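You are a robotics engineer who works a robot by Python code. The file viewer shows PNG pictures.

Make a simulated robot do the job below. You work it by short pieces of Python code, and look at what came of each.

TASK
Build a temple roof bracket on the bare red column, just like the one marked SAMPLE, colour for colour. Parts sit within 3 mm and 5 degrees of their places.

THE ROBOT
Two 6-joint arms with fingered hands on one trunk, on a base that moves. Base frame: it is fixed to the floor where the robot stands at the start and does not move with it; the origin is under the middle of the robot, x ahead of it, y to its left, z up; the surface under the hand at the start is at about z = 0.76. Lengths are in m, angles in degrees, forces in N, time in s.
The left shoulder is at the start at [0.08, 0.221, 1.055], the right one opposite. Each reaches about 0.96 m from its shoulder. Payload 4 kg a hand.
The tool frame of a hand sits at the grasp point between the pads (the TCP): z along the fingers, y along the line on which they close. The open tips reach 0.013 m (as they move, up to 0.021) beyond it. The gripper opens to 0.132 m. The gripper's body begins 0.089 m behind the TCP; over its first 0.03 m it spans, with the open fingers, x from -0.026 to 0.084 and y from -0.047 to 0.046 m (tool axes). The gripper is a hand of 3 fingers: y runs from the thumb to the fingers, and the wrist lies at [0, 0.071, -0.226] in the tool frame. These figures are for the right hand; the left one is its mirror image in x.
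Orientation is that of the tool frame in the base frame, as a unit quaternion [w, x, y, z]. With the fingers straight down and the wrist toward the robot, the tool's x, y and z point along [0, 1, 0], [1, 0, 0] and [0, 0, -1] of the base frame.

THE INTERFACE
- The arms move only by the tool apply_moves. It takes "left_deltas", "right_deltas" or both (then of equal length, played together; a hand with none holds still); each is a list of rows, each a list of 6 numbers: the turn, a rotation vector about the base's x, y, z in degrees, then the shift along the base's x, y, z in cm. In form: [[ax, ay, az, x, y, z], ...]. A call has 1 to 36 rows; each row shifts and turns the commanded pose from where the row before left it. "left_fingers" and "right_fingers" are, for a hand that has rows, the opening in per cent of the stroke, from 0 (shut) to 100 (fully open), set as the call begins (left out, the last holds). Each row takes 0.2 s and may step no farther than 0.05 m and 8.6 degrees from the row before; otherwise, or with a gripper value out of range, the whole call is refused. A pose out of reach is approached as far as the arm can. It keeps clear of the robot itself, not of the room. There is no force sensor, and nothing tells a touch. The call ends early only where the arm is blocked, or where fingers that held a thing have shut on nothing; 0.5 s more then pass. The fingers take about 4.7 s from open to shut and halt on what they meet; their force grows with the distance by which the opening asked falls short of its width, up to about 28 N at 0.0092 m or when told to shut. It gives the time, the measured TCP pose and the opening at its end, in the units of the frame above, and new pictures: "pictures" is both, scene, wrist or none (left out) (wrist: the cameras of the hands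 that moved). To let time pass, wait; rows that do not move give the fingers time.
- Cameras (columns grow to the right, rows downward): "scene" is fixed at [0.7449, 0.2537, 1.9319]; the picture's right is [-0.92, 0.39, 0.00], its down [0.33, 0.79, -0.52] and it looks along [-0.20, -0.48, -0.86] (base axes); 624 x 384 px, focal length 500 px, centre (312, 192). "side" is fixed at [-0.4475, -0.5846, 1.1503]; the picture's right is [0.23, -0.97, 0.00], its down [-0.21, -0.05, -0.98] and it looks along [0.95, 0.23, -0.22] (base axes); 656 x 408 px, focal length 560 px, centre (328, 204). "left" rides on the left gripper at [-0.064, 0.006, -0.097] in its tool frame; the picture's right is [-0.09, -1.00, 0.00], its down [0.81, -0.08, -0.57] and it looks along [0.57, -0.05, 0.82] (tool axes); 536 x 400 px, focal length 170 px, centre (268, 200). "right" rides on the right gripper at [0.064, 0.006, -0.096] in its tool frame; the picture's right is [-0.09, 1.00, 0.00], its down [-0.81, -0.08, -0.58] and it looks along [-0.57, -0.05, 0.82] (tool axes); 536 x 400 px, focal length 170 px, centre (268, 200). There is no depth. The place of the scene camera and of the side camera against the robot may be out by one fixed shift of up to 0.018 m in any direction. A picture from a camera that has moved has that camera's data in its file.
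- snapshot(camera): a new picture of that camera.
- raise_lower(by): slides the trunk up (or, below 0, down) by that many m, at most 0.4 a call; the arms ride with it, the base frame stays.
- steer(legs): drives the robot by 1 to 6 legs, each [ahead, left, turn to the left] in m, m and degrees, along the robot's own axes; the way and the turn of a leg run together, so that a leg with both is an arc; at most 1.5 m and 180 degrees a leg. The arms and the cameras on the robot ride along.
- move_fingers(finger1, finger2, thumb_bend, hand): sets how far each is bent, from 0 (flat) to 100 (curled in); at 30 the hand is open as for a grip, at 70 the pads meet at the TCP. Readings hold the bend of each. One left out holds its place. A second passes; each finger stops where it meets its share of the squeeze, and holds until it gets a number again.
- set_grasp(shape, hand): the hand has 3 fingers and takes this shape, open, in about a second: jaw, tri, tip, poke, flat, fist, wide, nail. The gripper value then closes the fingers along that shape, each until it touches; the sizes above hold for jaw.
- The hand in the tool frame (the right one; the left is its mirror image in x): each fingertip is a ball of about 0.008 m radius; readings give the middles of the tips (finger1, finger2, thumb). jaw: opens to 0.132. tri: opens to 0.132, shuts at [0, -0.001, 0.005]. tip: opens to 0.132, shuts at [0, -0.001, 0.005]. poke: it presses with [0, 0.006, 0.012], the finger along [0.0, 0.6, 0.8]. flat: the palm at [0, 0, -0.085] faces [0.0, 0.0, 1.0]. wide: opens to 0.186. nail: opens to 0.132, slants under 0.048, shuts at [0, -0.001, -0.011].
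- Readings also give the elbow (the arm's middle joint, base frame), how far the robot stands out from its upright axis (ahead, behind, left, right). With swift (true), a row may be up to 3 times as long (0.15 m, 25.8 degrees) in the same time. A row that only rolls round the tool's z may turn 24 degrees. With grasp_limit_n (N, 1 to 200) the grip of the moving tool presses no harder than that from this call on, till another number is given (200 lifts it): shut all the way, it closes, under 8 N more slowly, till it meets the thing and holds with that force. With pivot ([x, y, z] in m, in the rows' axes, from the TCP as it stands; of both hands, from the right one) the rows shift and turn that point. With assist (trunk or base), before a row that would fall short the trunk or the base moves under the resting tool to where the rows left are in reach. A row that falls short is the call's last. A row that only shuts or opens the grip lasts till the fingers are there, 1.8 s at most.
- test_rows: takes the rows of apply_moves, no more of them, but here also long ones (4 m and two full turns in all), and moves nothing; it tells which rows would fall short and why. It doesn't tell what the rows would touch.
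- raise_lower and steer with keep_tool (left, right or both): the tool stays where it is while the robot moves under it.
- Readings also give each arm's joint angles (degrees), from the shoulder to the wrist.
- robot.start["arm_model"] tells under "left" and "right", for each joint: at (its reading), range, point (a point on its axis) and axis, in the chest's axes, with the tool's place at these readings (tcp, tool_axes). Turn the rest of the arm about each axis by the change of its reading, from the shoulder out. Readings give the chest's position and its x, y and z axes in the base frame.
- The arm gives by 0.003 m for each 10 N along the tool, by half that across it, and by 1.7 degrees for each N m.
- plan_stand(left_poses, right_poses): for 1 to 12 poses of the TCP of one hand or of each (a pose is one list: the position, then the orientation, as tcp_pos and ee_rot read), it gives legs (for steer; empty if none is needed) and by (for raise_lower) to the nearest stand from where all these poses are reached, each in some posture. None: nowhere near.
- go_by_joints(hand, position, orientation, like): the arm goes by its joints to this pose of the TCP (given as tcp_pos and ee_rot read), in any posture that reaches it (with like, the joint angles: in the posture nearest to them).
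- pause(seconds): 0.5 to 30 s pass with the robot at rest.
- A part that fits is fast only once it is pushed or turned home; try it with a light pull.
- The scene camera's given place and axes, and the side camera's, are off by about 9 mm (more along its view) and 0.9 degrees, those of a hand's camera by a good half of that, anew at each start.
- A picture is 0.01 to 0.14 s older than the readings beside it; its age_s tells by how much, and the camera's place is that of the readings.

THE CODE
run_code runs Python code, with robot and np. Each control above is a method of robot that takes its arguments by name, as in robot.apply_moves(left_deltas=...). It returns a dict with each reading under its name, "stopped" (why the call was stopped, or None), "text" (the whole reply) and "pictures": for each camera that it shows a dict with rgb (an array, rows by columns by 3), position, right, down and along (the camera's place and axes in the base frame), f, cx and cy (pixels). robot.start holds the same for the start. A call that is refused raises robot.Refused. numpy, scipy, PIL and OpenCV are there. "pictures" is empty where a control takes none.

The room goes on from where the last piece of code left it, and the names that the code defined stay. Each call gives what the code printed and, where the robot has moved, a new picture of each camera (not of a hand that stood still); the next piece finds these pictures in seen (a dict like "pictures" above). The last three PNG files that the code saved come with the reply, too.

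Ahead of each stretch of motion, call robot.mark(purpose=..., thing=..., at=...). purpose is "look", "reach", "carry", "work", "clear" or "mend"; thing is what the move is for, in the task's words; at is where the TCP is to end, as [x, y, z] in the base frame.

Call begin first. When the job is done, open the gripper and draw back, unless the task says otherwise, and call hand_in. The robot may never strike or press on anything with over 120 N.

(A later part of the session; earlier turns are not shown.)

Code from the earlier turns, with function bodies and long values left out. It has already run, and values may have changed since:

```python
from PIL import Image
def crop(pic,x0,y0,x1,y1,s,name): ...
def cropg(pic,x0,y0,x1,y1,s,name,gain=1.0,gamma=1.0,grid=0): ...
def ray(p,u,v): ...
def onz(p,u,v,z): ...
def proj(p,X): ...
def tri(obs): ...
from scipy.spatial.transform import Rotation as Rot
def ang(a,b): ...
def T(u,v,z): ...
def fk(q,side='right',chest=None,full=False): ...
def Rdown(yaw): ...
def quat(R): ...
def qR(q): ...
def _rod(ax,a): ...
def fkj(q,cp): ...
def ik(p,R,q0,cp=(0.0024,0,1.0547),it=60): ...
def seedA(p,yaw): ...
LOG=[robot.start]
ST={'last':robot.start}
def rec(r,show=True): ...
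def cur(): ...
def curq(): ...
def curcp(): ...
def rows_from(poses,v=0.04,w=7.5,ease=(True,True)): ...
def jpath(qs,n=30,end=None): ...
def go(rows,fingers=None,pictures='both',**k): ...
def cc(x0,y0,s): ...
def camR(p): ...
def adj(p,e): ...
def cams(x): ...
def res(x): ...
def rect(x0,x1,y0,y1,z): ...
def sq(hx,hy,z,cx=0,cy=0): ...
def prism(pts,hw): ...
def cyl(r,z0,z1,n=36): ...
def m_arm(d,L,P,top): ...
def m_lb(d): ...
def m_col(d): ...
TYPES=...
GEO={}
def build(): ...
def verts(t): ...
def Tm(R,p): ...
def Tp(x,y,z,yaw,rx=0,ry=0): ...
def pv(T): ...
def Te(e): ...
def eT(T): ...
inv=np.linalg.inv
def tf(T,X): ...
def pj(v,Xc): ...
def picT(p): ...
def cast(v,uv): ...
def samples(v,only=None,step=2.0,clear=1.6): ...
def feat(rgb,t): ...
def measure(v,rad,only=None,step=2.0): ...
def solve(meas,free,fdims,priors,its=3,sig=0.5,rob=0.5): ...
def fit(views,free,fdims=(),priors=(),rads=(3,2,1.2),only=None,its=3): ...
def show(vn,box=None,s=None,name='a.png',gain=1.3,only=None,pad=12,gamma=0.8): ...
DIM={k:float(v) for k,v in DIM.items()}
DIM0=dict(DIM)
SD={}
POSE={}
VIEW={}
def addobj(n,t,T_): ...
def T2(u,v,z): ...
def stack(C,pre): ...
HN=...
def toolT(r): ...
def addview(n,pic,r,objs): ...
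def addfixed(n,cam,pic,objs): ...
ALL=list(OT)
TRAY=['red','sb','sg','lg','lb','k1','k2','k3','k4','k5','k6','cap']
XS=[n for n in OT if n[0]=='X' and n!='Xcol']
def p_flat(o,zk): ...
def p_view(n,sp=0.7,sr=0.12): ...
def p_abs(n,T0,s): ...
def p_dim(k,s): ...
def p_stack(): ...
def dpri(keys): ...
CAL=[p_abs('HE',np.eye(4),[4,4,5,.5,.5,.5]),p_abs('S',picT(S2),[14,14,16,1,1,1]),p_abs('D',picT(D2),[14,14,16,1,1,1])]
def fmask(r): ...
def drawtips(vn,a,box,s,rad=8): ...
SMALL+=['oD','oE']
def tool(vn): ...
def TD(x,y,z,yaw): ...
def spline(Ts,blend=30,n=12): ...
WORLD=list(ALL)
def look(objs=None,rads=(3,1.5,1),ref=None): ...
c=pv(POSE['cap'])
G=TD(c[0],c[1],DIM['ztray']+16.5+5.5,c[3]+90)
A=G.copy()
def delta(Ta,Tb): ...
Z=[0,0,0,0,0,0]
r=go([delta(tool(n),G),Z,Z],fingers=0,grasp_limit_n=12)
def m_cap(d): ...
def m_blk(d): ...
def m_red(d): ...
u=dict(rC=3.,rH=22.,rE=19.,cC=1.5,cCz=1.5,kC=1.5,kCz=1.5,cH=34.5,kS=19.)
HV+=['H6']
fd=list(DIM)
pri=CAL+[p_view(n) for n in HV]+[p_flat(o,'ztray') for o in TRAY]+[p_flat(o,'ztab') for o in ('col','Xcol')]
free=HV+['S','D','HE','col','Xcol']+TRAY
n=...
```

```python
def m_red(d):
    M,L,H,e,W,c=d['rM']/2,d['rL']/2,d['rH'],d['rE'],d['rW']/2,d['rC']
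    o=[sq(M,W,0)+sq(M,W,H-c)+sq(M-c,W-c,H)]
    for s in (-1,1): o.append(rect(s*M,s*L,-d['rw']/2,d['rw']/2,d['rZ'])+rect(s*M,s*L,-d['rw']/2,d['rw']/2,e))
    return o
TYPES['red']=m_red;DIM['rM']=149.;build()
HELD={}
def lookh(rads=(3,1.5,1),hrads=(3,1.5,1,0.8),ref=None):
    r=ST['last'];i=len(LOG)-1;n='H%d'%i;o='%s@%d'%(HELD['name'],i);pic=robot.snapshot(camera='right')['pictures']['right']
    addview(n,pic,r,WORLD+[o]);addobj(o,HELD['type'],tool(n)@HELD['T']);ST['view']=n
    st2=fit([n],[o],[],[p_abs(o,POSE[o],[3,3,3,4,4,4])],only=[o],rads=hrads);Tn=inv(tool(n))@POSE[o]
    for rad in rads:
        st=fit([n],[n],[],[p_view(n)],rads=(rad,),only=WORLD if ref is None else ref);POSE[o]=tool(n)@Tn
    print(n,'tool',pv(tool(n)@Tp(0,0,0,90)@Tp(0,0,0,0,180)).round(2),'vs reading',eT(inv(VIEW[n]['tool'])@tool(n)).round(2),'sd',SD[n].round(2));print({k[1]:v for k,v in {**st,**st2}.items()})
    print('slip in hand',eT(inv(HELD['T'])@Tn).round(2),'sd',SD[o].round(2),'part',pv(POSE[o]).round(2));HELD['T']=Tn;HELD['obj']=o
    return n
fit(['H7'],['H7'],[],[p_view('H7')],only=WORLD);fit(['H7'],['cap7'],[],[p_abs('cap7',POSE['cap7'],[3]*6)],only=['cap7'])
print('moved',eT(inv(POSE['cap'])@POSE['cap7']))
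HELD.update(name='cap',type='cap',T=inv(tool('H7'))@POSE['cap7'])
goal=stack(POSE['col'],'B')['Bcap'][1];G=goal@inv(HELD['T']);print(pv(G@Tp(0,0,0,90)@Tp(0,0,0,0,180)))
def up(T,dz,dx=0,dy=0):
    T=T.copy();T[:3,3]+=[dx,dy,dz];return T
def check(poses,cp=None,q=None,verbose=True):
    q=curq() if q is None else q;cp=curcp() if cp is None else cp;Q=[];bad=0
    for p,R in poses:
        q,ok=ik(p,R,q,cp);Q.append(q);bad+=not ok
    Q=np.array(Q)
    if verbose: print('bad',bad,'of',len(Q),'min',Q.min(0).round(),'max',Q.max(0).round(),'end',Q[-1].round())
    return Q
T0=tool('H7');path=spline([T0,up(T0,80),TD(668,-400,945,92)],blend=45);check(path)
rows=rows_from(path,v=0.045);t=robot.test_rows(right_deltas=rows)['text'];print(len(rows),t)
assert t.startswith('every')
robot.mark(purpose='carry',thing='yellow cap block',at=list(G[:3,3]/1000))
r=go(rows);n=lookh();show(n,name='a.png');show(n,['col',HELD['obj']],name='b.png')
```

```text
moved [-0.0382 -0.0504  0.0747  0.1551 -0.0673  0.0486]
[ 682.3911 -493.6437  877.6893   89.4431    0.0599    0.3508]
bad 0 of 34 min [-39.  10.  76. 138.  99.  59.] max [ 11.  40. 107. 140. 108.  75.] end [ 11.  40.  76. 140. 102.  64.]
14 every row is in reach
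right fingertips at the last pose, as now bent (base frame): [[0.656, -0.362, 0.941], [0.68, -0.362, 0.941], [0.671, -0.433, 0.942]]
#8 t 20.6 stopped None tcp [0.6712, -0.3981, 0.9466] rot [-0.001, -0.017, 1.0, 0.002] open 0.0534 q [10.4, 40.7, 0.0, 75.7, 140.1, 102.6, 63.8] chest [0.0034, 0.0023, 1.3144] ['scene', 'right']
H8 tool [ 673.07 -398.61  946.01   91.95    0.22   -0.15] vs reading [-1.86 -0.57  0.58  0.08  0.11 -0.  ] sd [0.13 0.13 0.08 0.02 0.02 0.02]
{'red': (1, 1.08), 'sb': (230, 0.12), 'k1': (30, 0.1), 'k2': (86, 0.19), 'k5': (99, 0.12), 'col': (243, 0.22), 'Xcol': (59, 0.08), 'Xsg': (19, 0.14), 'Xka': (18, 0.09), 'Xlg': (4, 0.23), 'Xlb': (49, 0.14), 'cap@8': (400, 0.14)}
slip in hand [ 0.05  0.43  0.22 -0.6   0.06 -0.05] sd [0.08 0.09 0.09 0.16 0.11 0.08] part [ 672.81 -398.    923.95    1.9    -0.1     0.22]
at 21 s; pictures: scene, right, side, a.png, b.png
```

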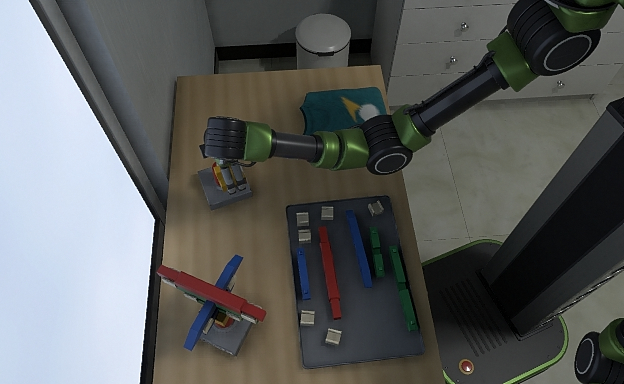

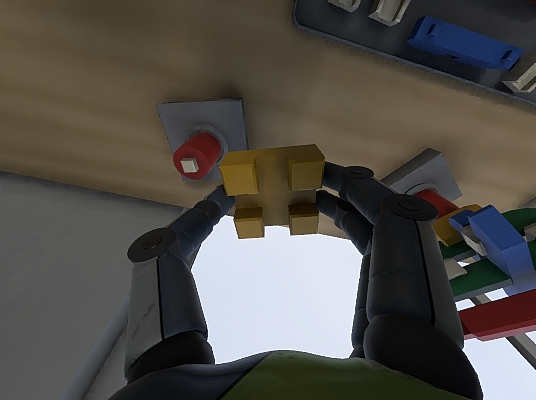

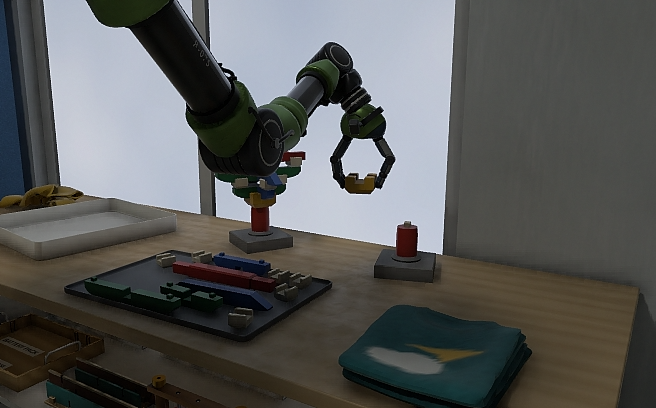

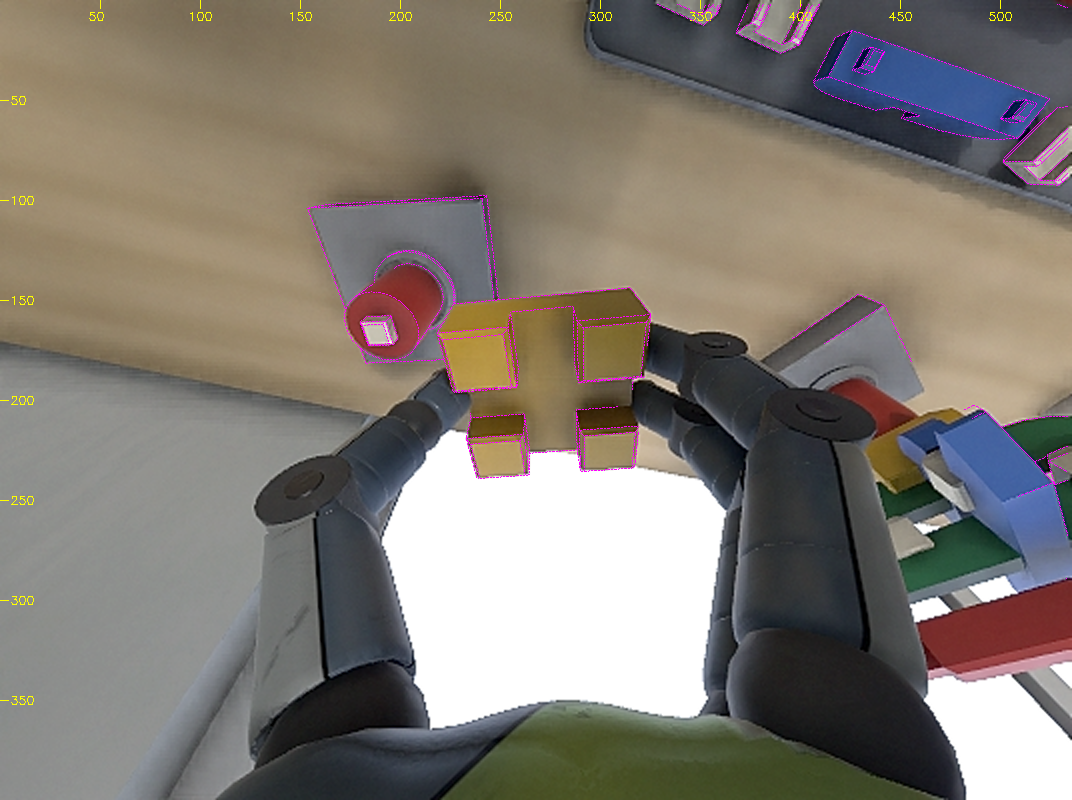

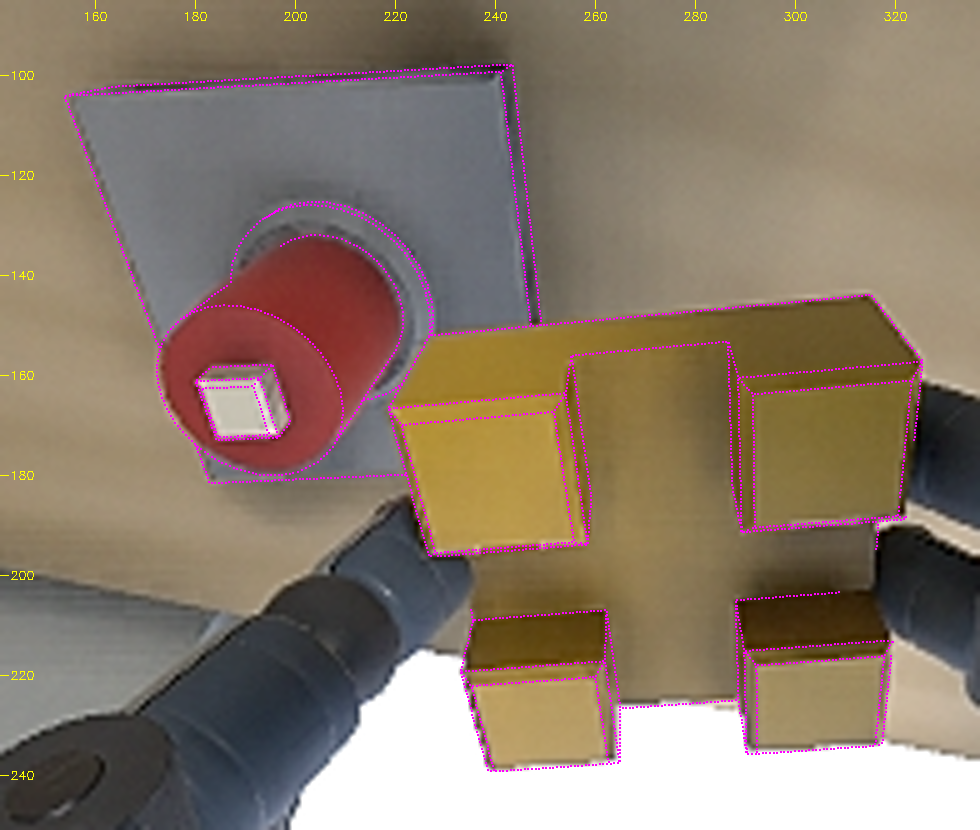

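```python
FIXV=['S2','D2'];EXTRA=[];EXPRI=[]
def ba(rads=(1.5,1,1),dims=True):
    held=[o for n in HV for o in VIEW[n]['objs'] if '@' in o]
    pri=CAL+[p_view(n) for n in HV]+[p_flat(o,'ztray') for o in TRAY]+[p_flat(o,'ztab') for o in ('col','Xcol')]+[p_abs(o,POSE[o],[10]*6) for o in held]+EXPRI
    fd=list(DIM) if dims else ['ztray','ztab']
    st=fit(HV+FIXV,HV+['S','D','HE','col','Xcol']+TRAY+XS+held+EXTRA,fd,pri+dpri(fd)+[p_stack()],rads=rads,its=2)
    print({k:round(float(DIM[k]),2) for k in DIM});print('HE',eT(POSE['HE']),SD['HE'],'col',pv(POSE['col']))
    if HELD.get('obj') in held: HELD['T']=inv(tool('H'+HELD['obj'].split('@')[1]))@POSE[HELD['obj']]
    return st
HV+=['H8'];ba()
for n in HV: print(n,eT(inv(VIEW[n]['given']@POSE['HE'])@POSE[n]).round(2),eT(inv(VIEW[n]['tool'])@tool(n)).round(2))
goal=stack(POSE['col'],'B')['Bcap'][1];G=goal@inv(HELD['T'])
T0=tool('H8');path=spline([T0,up(G,50),up(G,16)],blend=30);check(path)
r=go(rows_from(path,v=0.025));n=lookh();print('off goal',eT(inv(goal)@POSE[HELD['obj']]));show(n,name='a.png');show(n,['col',HELD['obj']],name='b.png')
def side(box=None,name='c.png',cam='D',objs=None,gain=1.6):
    k=cam+str(len(LOG)-1);pic=robot.snapshot(camera='side' if cam=='D' else 'scene')['pictures']['side' if cam=='D' else 'scene']
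    addfixed(k,cam,pic,objs or VIEW[ST['view']]['objs']);box=box or ((345,135,470,250) if cam=='D' else (160,90,280,220))
    a=show(k,box,5,None,gain);b=cropg(pic,*box,5,None,gain,0.8);Image.fromarray(np.hstack([a,b])).save(name);return k
side()
```

```text
{'cW': 58.25, 'cB': 42.57, 'cT': 9.89, 'cF': 22.25, 'cH': 35.14, 'cS': 18.92, 'cC': 1.42, 'cCz': 1.44, 'aW': 18.24, 'aH': 25.92, 'aN': 19.08, 'aD': 13.11, 'az1': 13.83, 'ax2': 5.99, 'az2': 6.98, 'ax3': 14.9, 'az3': 2.57, 'ax4': 27.78, 'pW': 8.04, 'pC': 1.3, 'pH': 6.95, 'sL': 130.37, 'sP': 50.08, 'gL': 210.27, 'gP': 90.06, 'bT': 148.27, 'bL': 216.53, 'bZ': 5.3, 'kL': 30.36, 'kW': 30.2, 'kT': 4.97, 'kF': 14.4, 'kH': 23.15, 'kS': 18.69, 'kC': 1.41, 'kCz': 1.5, 'kI': 3.82, 'rM': 148.57, 'rL': 236.64, 'rH': 23.24, 'rE': 19.32, 'rZ': -0.14, 'rW': 26.24, 'rw': 18.35, 'oW': 116.84, 'oP': 26.29, 'oD': 29.31, 'oE': 4.45, 'oR': 20.99, 'oH': 96.17, 'tW': 14.4, 'tH': 9.77, 'tC': 1.32, 'ztray': 764.16, 'ztab': 759.9, 'bias_h': -0.07, 'bias_h_k': -0.04, 'bias_h_o': -0.1, 'bias_f': -0.06, 'bias_f_k': 0.01, 'bias_f_o': -0.0, 'rC': 3.01}
HE [-3.7662  1.5398 -3.8025  0.2978  0.0379  0.0069] [0.4932 0.8826 1.1382 0.052  0.0812 0.1011] col [ 680.7941 -493.6933  759.8812   -0.6619   -0.0056    0.0075]
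H0 [ 0.1   0.08 -0.01  0.02 -0.11 -0.02] [ 0.34 -0.06  0.28  0.09 -0.05 -0.01]
H2 [-0.04 -0.5  -0.39  0.13  0.01 -0.07] [-0.3  -0.49 -0.66  0.05  0.06 -0.  ]
H3 [ 0.91 -0.2   0.28  0.01  0.02  0.01] [ 0.   -0.65 -0.33 -0.04  0.16 -0.03]
H4 [-0.4  -0.51  0.06 -0.05 -0.03 -0.05] [0.03 0.34 0.54 0.07 0.03 0.02]
H5 [-0.39  0.53  0.42  0.1   0.09  0.05] [-0.59 -0.02  0.35 -0.09 -0.05  0.03]
H6 [ 0.51 -0.64 -0.67 -0.14  0.06  0.1 ] [ 0.72  0.63 -0.46 -0.05 -0.18  0.03]
H8 [-0.31  0.94 -0.4  -0.01  0.11  0.02] [-0.8  -0.45  0.51  0.08  0.04 -0.  ]
bad 0 of 34 min [ 10.  41.  58. 140.  89.  64.] max [ 19.  46.  75. 143. 102.  67.] end [ 19.  45.  58. 143.  89.  67.]
#9 t 23.1 stopped None tcp [0.6786, -0.4918, 0.8966] rot [0.0, 0.006, 1.0, 0.0] open 0.0534 q [18.6, 44.5, 0.0, 60.3, 142.4, 90.1, 67.1] chest [0.0035, 0.0018, 1.3144] ['scene', 'right']
H9 tool [ 679.14 -492.76  898.75   89.34    0.18    0.23] vs reading [-0.55 -0.95 -2.15  0.23  0.18 -0.02] sd [0.23 0.36 0.27 0.09 0.05 0.03]
{'col': (125, 0.21), 'Xcol': (147, 0.1), 'cap@9': (376, 0.11)}
slip in hand [-0.07  0.    0.02  0.01  0.09  0.01] sd [0.09 0.1  0.09 0.17 0.14 0.09] part [ 678.75 -492.45  877.25   -0.82   -0.48    0.29]
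off goal [-2.0716  1.2056 21.2038 -0.4736  0.2846 -0.1604]
at 23 s; pictures: scene, right, side, a.png, b.png, c.png
```

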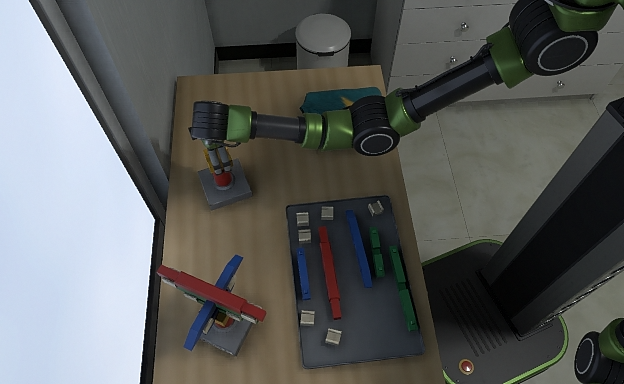

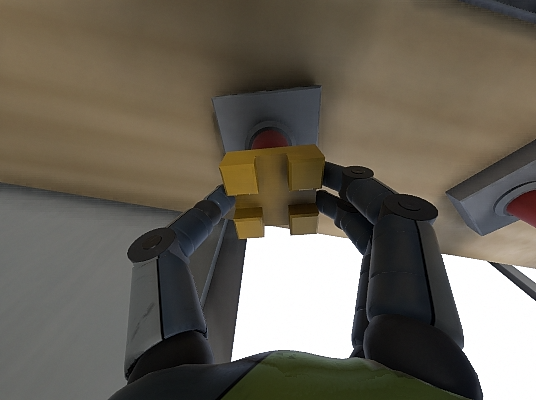

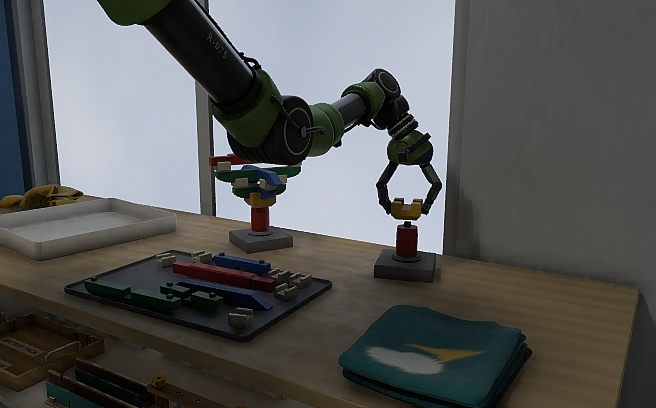

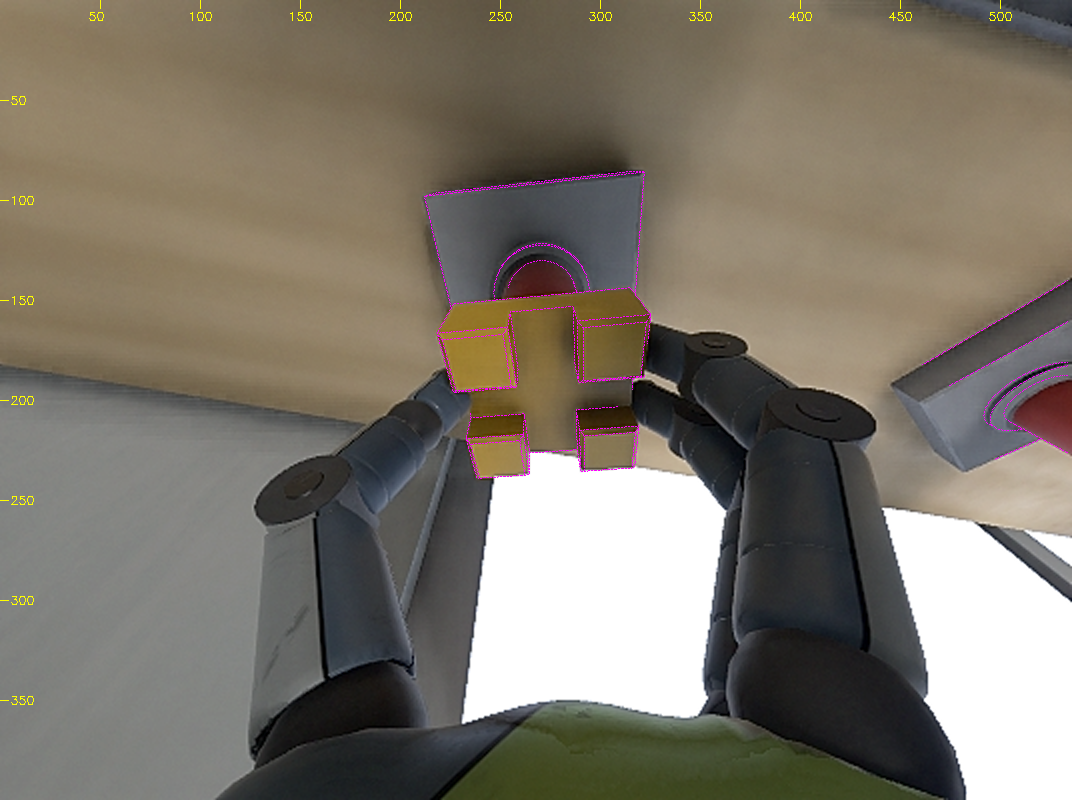

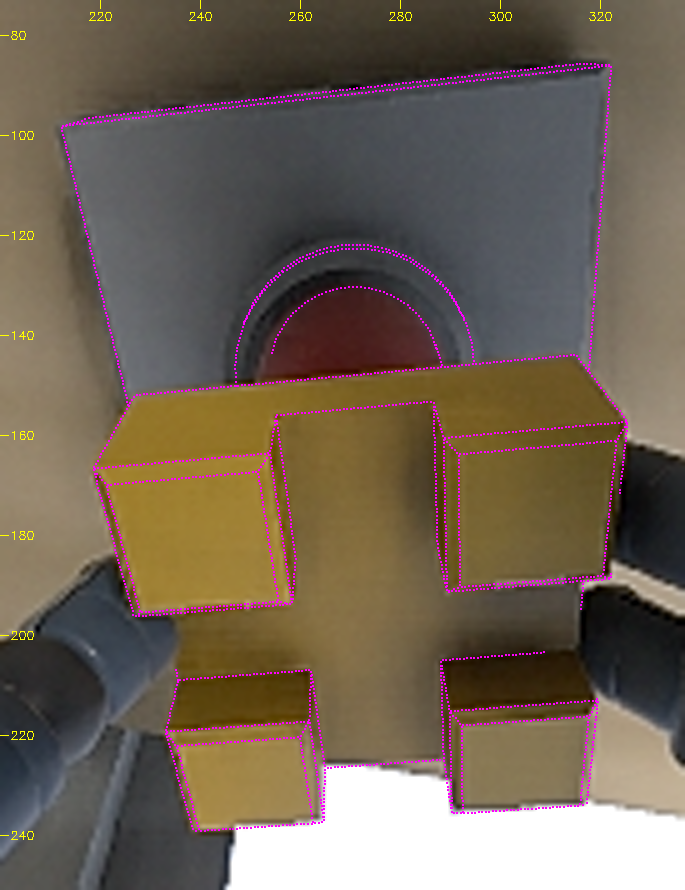

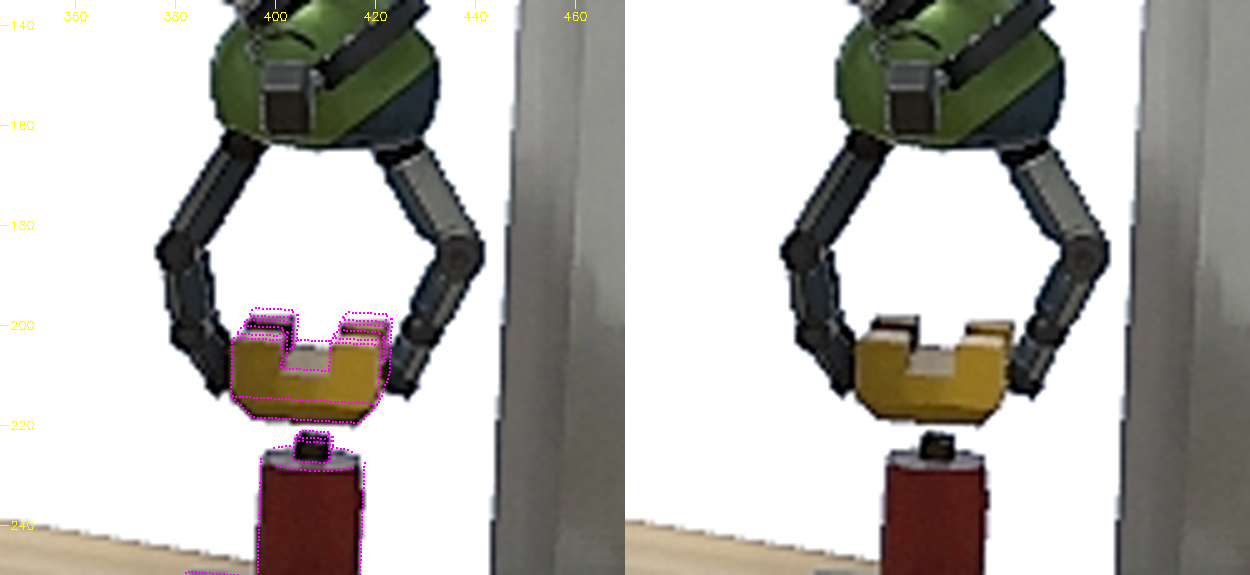

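```python
def m_tab(d): return [rect(0,1500,0,d['TD'],-30)+rect(0,1500,0,d['TD'],-0.02)]
def m_tray(d):
    L,W,H,t=d['yL']/2,d['yW']/2,d['yH'],d['yT'];o=[sq(L-t,W-t,0)+sq(L-t,W-t,3.5)]
    for s in (-1,1):
        o.append(rect(-L+14,L-14,s*W,s*(W-t),0)+rect(-L+14,L-14,s*W,s*(W-t),H));o.append(rect(s*L,s*(L-t),-W+14,W-14,0)+rect(s*L,s*(L-t),-W+14,W-14,H))
    return o
def vpic(vn):
    v=VIEW[vn];T_=POSE[v['cam']];return dict(position=T_[:3,3],right=T_[:3,0],down=T_[:3,1],along=T_[:3,2],f=v['f'],cx=v['cx'],cy=v['cy'])
sp=vpic('S2');a=onz(sp,177,76,760);b=onz(sp,153.5,383,760);c=onz(sp,381.5,65.5,760)
tc=[onz(sp,*q,772) for q in [(286,205),(391,194.5),(426,355),(302.5,369.5)]]
u=dict(TD=ang(a,c)[1],yL=(ang(tc[0],tc[3])[1]+ang(tc[1],tc[2])[1])/2,yW=(ang(tc[0],tc[1])[1]+ang(tc[3],tc[2])[1])/2,yH=12.,yT=3.);print(u,ang(a,b))
DIM.update(u);DIM0.update(u);TYPES.update(tab=m_tab,tray=m_tray);build()
addobj('tab','tab',Tp(*a,ang(a,b)[0]));addobj('tray','tray',Tp(*np.mean(tc,0)[:2],760,ang(tc[0],tc[3])[0]))
for v in VIEW.values(): v['objs']+=['tab','tray']
WORLD+=['tab','tray'];EXTRA+=['tab','tray'];EXPRI+=[p_flat('tab','ztab'),p_flat('tray','ztab')]
_build=build
def build():
    _build()
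    g=GEO['col'];V=g['V'];E=g['E'];disc=(E[:,0]>=8)&(E[:,0]<80);g['E']=E[~disc]
    g=GEO['tab'];V=g['V'];E=g['E'];g['E']=E[(V[E,2].min(1)>-1)&(V[E,0].min(1)<1)]
    g=GEO['tray'];V=g['V'];E=g['E'];g['E']=E[(V[E,2].min(1)>5)&(np.linalg.norm(V[E[:,0]]-V[E[:,1]],axis=1)>50)&((np.abs(V[E,0]).min(1)>DIM['yL']/2-.1)|(np.abs(V[E,1]).min(1)>DIM['yW']/2-.1))]
build()
fit(HV+FIXV,['tab','tray'],['TD','yL','yW','yH'],EXPRI+[p_dim(k,4) for k in ['TD','yL','yW','yH']],rads=(3,2,1.5),only=['tab','tray'])
DIM0.update({k:DIM[k] for k in u})
VIEW['D9']['skip']=[o for o in VIEW['D9']['objs'] if o not in ('cap@9',)]
HV+=['H9'];FIXV+=['D9'];st=ba(rads=(2,1.5,1,1))
print({k:v for k,v in st.items() if k[1] in('tab','tray','col') or k[0]=='D9'})
for n in HV: print(n,eT(inv(VIEW[n]['given']@POSE['HE'])@POSE[n]).round(2),eT(inv(VIEW[n]['tool'])@tool(n)).round(2))
goal=stack(POSE['col'],'B')['Bcap'][1];print('off goal',eT(inv(goal)@POSE[HELD['obj']]))
show('H9',name='a.png');show('H9',['col',HELD['obj']],name='b.png');show('D9',(365,180,450,290),name='c.png')
```

```text
{'TD': np.float64(649.0541170497155), 'yL': np.float64(421.1632054525219), 'yW': np.float64(280.6065201310613), 'yH': 12.0, 'yT': 3.0} (np.float64(71.67630036895443), np.float64(920.1171920428817))
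{'cW': 58.24, 'cB': 42.68, 'cT': 9.83, 'cF': 22.17, 'cH': 35.07, 'cS': 18.95, 'cC': 1.41, 'cCz': 1.43, 'aW': 18.24, 'aH': 25.91, 'aN': 19.03, 'aD': 13.1, 'az1': 13.83, 'ax2': 5.95, 'az2': 6.98, 'ax3': 14.77, 'az3': 2.57, 'ax4': 27.83, 'pW': 8.04, 'pC': 1.3, 'pH': 6.95, 'sL': 130.31, 'sP': 50.05, 'gL': 210.15, 'gP': 90.0, 'bT': 148.23, 'bL': 216.41, 'bZ': 5.32, 'kL': 30.37, 'kW': 30.19, 'kT': 4.96, 'kF': 14.41, 'kH': 23.13, 'kS': 18.65, 'kC': 1.41, 'kCz': 1.5, 'kI': 3.85, 'rM': 148.5, 'rL': 236.51, 'rH': 23.27, 'rE': 19.33, 'rZ': -0.12, 'rW': 26.23, 'rw': 18.39, 'oW': 116.52, 'oP': 26.17, 'oD': 30.0, 'oE': 4.37, 'oR': 21.05, 'oH': 96.25, 'tW': 14.45, 'tH': 9.16, 'tC': 0.91, 'ztray': 765.02, 'ztab': 760.82, 'bias_h': -0.09, 'bias_h_k': -0.04, 'bias_h_o': -0.07, 'bias_f': -0.07, 'bias_f_k': 0.01, 'bias_f_o': -0.01, 'rC': 3.01, 'TD': 643.81, 'yL': 416.53, 'yW': 276.92, 'yH': 12.93, 'yT': 3.0}
HE [-3.7894  1.7281 -4.4442  0.2632  0.016  -0.0119] [0.4681 0.8411 1.082  0.048  0.0666 0.0822] col [ 680.8083 -493.3518  760.8007   -0.5969   -0.0071    0.0019]
{('H0', 'tray'): (11, 0.03), ('H2', 'tab'): (5, 0.21), ('H2', 'tray'): (45, 0.07), ('H3', 'col'): (148, 0.11), ('H3', 'tab'): (140, 0.07), ('H3', 'tray'): (158, 0.16), ('H4', 'col'): (244, 0.11), ('H4', 'tab'): (151, 0.07), ('H4', 'tray'): (238, 0.19), ('H5', 'tray'): (109, 0.17), ('H6', 'tray'): (88, 0.14), ('H8', 'col'): (242, 0.18), ('H8', 'tab'): (109, 0.09), ('H8', 'tray'): (121, 0.09), ('H9', 'col'): (123, 0.32), ('H9', 'tab'): (116, 0.1), ('H9', 'tray'): (20, 0.21), ('S2', 'col'): (154, 0.16), ('S2', 'tab'): (378, 0.13), ('S2', 'tray'): (122, 0.15), ('D2', 'col'): (137, 0.2), ('D2', 'tab'): (414, 0.11), ('D2', 'tray'): (55, 0.34), ('D9', 'cap@9'): (57, 0.2)}
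H0 [ 0.1   0.05  0.09  0.03 -0.06  0.01] [ 0.32  0.04  0.39  0.04 -0.05 -0.01]
H2 [-0.04 -0.47 -0.4   0.14  0.05 -0.06] [-0.3  -0.42 -0.68  0.01  0.06 -0.01]
H3 [ 0.93 -0.23  0.19 -0.01 -0.    0.02] [ 0.04 -0.68 -0.41 -0.03  0.14 -0.01]
H4 [-0.46 -0.65 -0.04 -0.1  -0.02 -0.04] [ 0.11  0.3   0.48  0.06 -0.02  0.02]
H5 [-0.4   0.62  0.39  0.1   0.11  0.04] [-0.66  0.02  0.27 -0.1  -0.05  0.01]
H6 [ 0.52 -0.43 -0.65 -0.1   0.07  0.07] [ 0.61  0.63 -0.52 -0.04 -0.14  0.01]
H8 [-0.18  1.07 -0.35 -0.02  0.16  0.03] [-0.96 -0.22  0.47  0.04  0.04 -0.02]
H9 [ 0.06 -1.42  0.16  0.08 -0.18 -0.14] [-0.61 -0.58 -0.52  0.04  0.03  0.11]
off goal [-2.1103  1.254  19.2976 -0.2996  0.1186 -0.3305]
at 23 s; pictures: a.png, b.png, c.png
```

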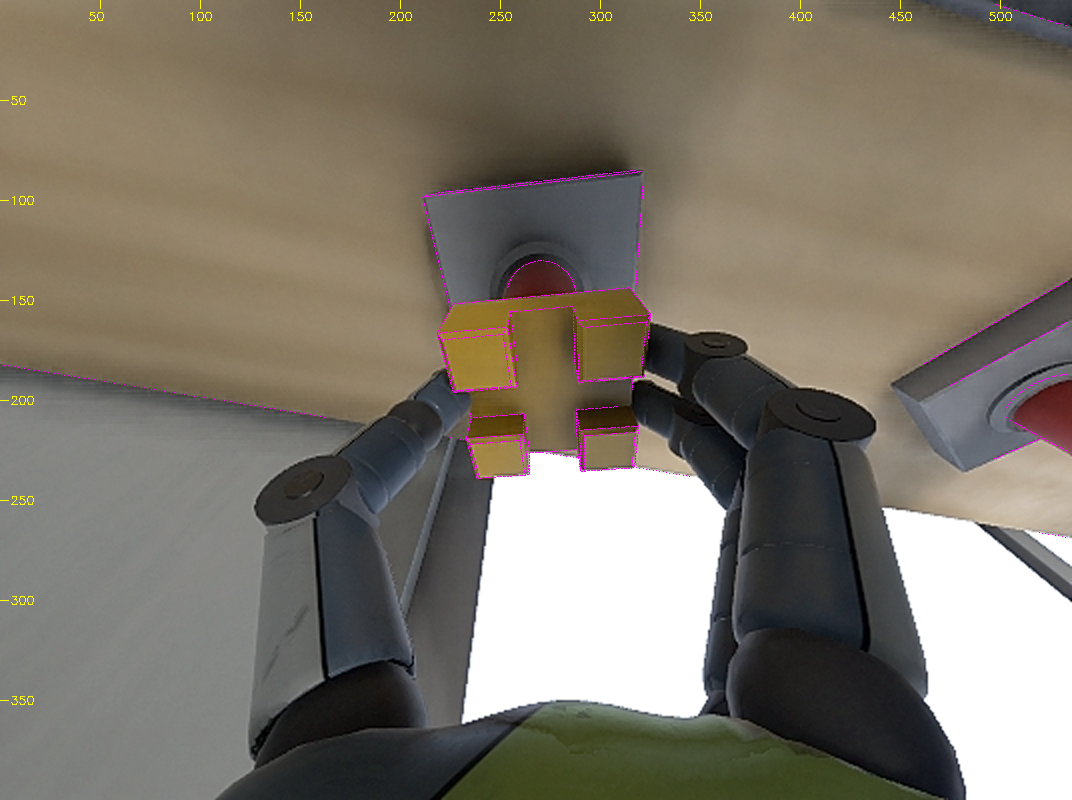

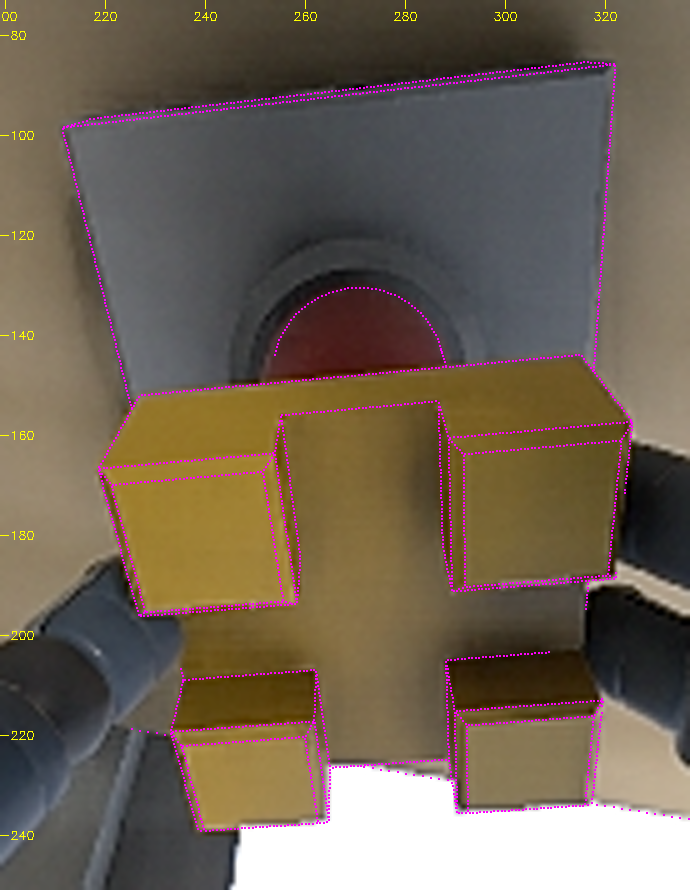

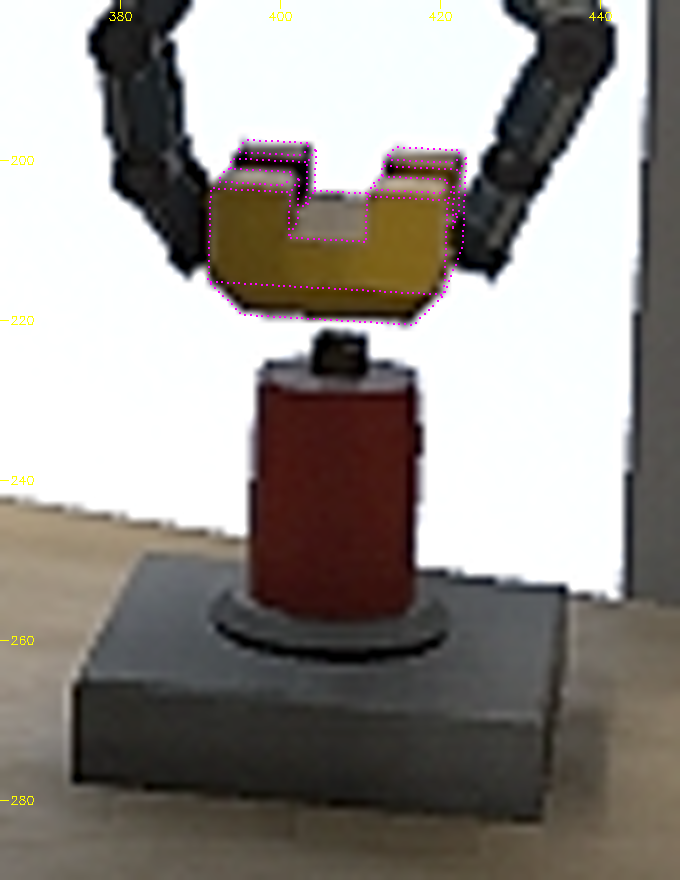

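```python
def tp(T): return pv(T@Tp(0,0,0,90)@Tp(0,0,0,0,180)).round(2)
def lookj(goal=None,rads=(3,1.5,1),hrads=(3,1.5,1,0.8),useside=True,pics=True,zoom=None):
    n=lookh(rads,hrads);o=HELD['obj'];i=len(LOG)-1
    if goal is not None: print('off goal (hand only)',eT(inv(goal)@POSE[o]).round(2))
    k='D%d'%i;addfixed(k,'D',robot.snapshot(camera='side')['pictures']['side'],VIEW[n]['objs']);VIEW[k]['skip']=[x for x in VIEW[k]['objs'] if x!=o]
    if useside:
        st=fit([n,k],[n,o],[],[p_view(n),p_abs(o,POSE[o],[10]*6)],rads=(1.5,1));HELD['T']=inv(tool(n))@POSE[o]
        if goal is not None: print('off goal (joint)    ',eT(inv(goal)@POSE[o]).round(2),'sd',SD[o].round(2),st.get((k,o)),'tool',tp(tool(n)))
    if pics:
        show(n,zoom or (150,60,400,290),4,name='a.png');c=pj(VIEW[k],tf(inv(POSE['D']),POSE[o][:3,3])).astype(int);box=(c[0]-60,c[1]-50,c[0]+60,c[1]+45)
        Image.fromarray(np.hstack([show(k,box,5,None,1.6),cropg(VIEW[k],*box,5,None,1.6,0.8)])).save('b.png')
    return n
def goto(Tpart,k=3,pad=0,**kw):
    """short straight move that brings the held part to Tpart"""
    d=np.array(delta(tool(ST['view']),Tpart@inv(HELD['T'])));print('step',(d*[1,1,1,10,10,10]).round(2))
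    return go([(d/k).tolist()]*k+[Z]*pad,**kw)
goto(up(goal,11.5),2);n=lookj(goal)
```

```text
step [ 0.3  -0.12  0.33  2.05 -1.38 -7.8 ]
#10 t 23.9 stopped None tcp [0.6828, -0.4935, 0.8876] rot [0.001, 0.002, 1.0, 0.004] open 0.0534 q [18.8, 44.8, 0.0, 58.3, 143.0, 88.5, 67.5] chest [0.0036, 0.0018, 1.3144] ['scene', 'right']
H10 tool [ 682.16 -494.    888.56   89.75   -0.07   -0.43] vs reading [ 0.63 -0.5  -0.96  0.02  0.04  0.02] sd [0.16 0.28 0.14 0.06 0.04 0.01]
{'col': (133, 0.28), 'Xcol': (102, 0.09), 'tab': (121, 0.1), 'tray': (4, 0.08), 'cap@10': (376, 0.12)}
slip in hand [-0.01  0.    0.05  0.01 -0.02  0.01] sd [0.09 0.1  0.09 0.17 0.14 0.09] part [ 681.7  -493.5   867.83   -0.37    0.18    0.  ]
off goal (hand only) [ 0.89 -0.16 10.78  0.19  0.    0.23]
off goal (joint)     [ 0.89 -0.12 10.67  0.22 -0.02  0.25] sd [0.16 0.14 0.13 0.17 0.14 0.09] (55, 0.16) tool [ 682.14 -493.99  888.48   89.76   -0.1    -0.44]
at 24 s; pictures: scene, right, side, a.png, b.png
```

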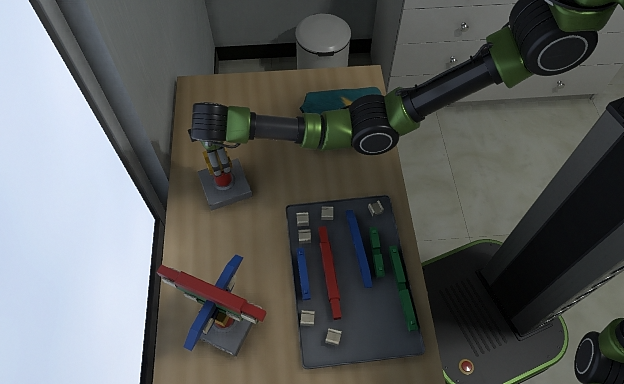

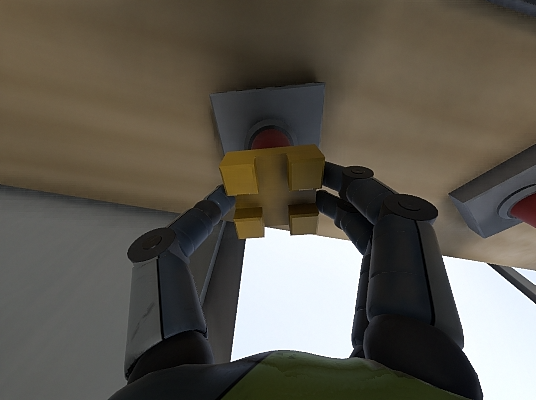

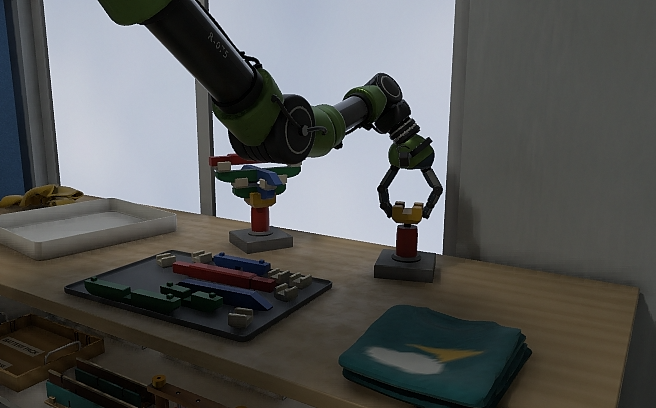

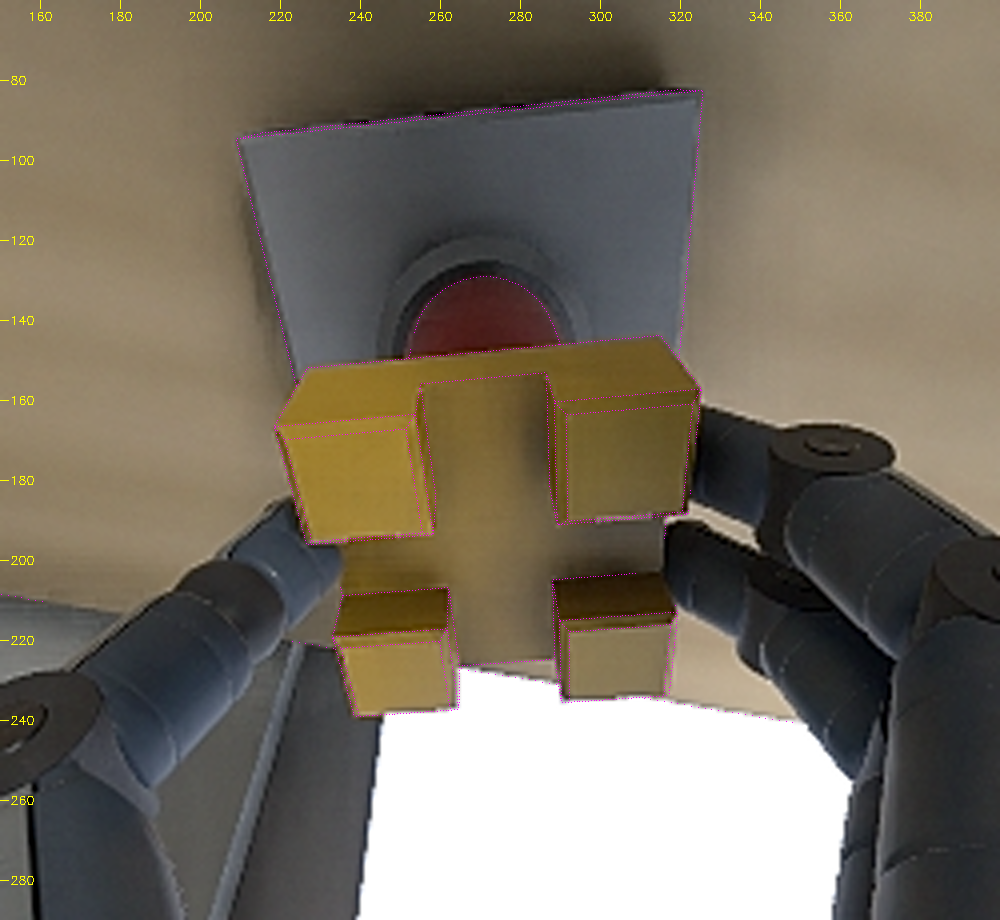

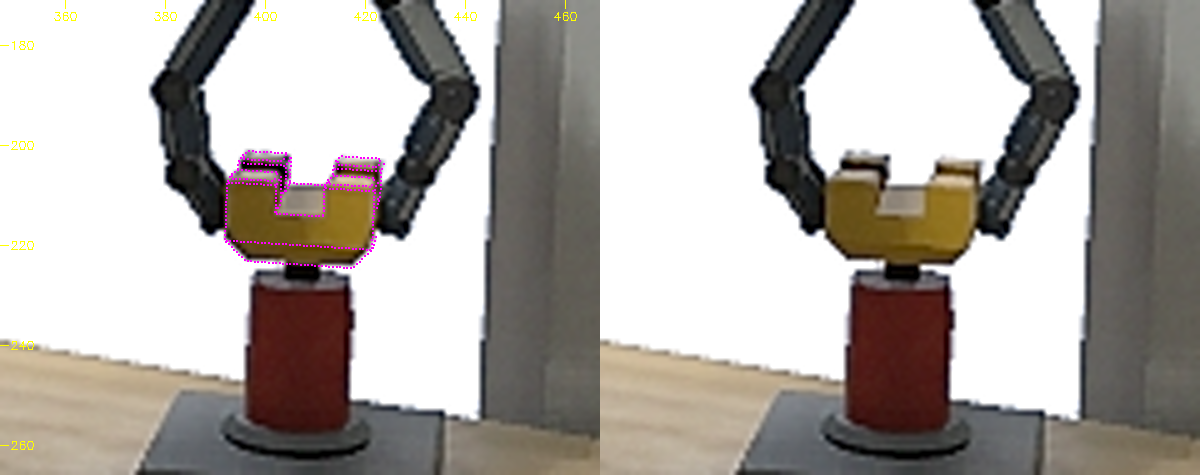

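```python
def mm(*rows): return [[0,0,0,x/10,y/10,z/10] for x,y,z in rows]
r=go(mm((-0.6,0.1,-1.5),(0,0,-3),(0,0,-4),(0,0,-2.8)));n=lookj(goal);print(r['right_fingertips'])
```

```text
#11 t 25.0 stopped None tcp [0.6803, -0.4948, 0.8782] rot [0.002, 0.002, 1.0, 0.003] open 0.0535 q [18.9, 44.2, 0.0, 57.4, 143.0, 87.2, 68.5] chest [0.003, 0.0025, 1.3145] ['scene', 'right']
H11 tool [ 680.36 -494.69  878.22   89.58   -0.04   -0.31] vs reading [-0.06  0.11 -0.02  0.03  0.19  0.19] sd [0.16 0.27 0.13 0.06 0.04 0.02]
{'col': (136, 0.33), 'Xcol': (92, 0.1), 'tab': (133, 0.1), 'cap@11': (381, 0.13)}
slip in hand [-0.07  0.21  0.46 -0.06  0.32  0.03] sd [0.09 0.09 0.09 0.16 0.13 0.09] part [ 679.83 -494.01  857.92   -0.48    0.02    0.36]
off goal (hand only) [-0.98 -0.68  0.87  0.02  0.36  0.11]
off goal (joint)     [-1.03 -0.48  0.41  0.03  0.22  0.15] sd [0.16 0.13 0.14 0.16 0.14 0.09] (61, 0.22) tool [ 680.22 -494.49  877.84   89.63   -0.17   -0.33]
[[0.0123, 0.0359, 0.0047], [-0.0114, 0.0353, 0.0046], [-0.0002, -0.0336, 0.0043]]
at 25 s; pictures: scene, right, side, a.png, b.png
```

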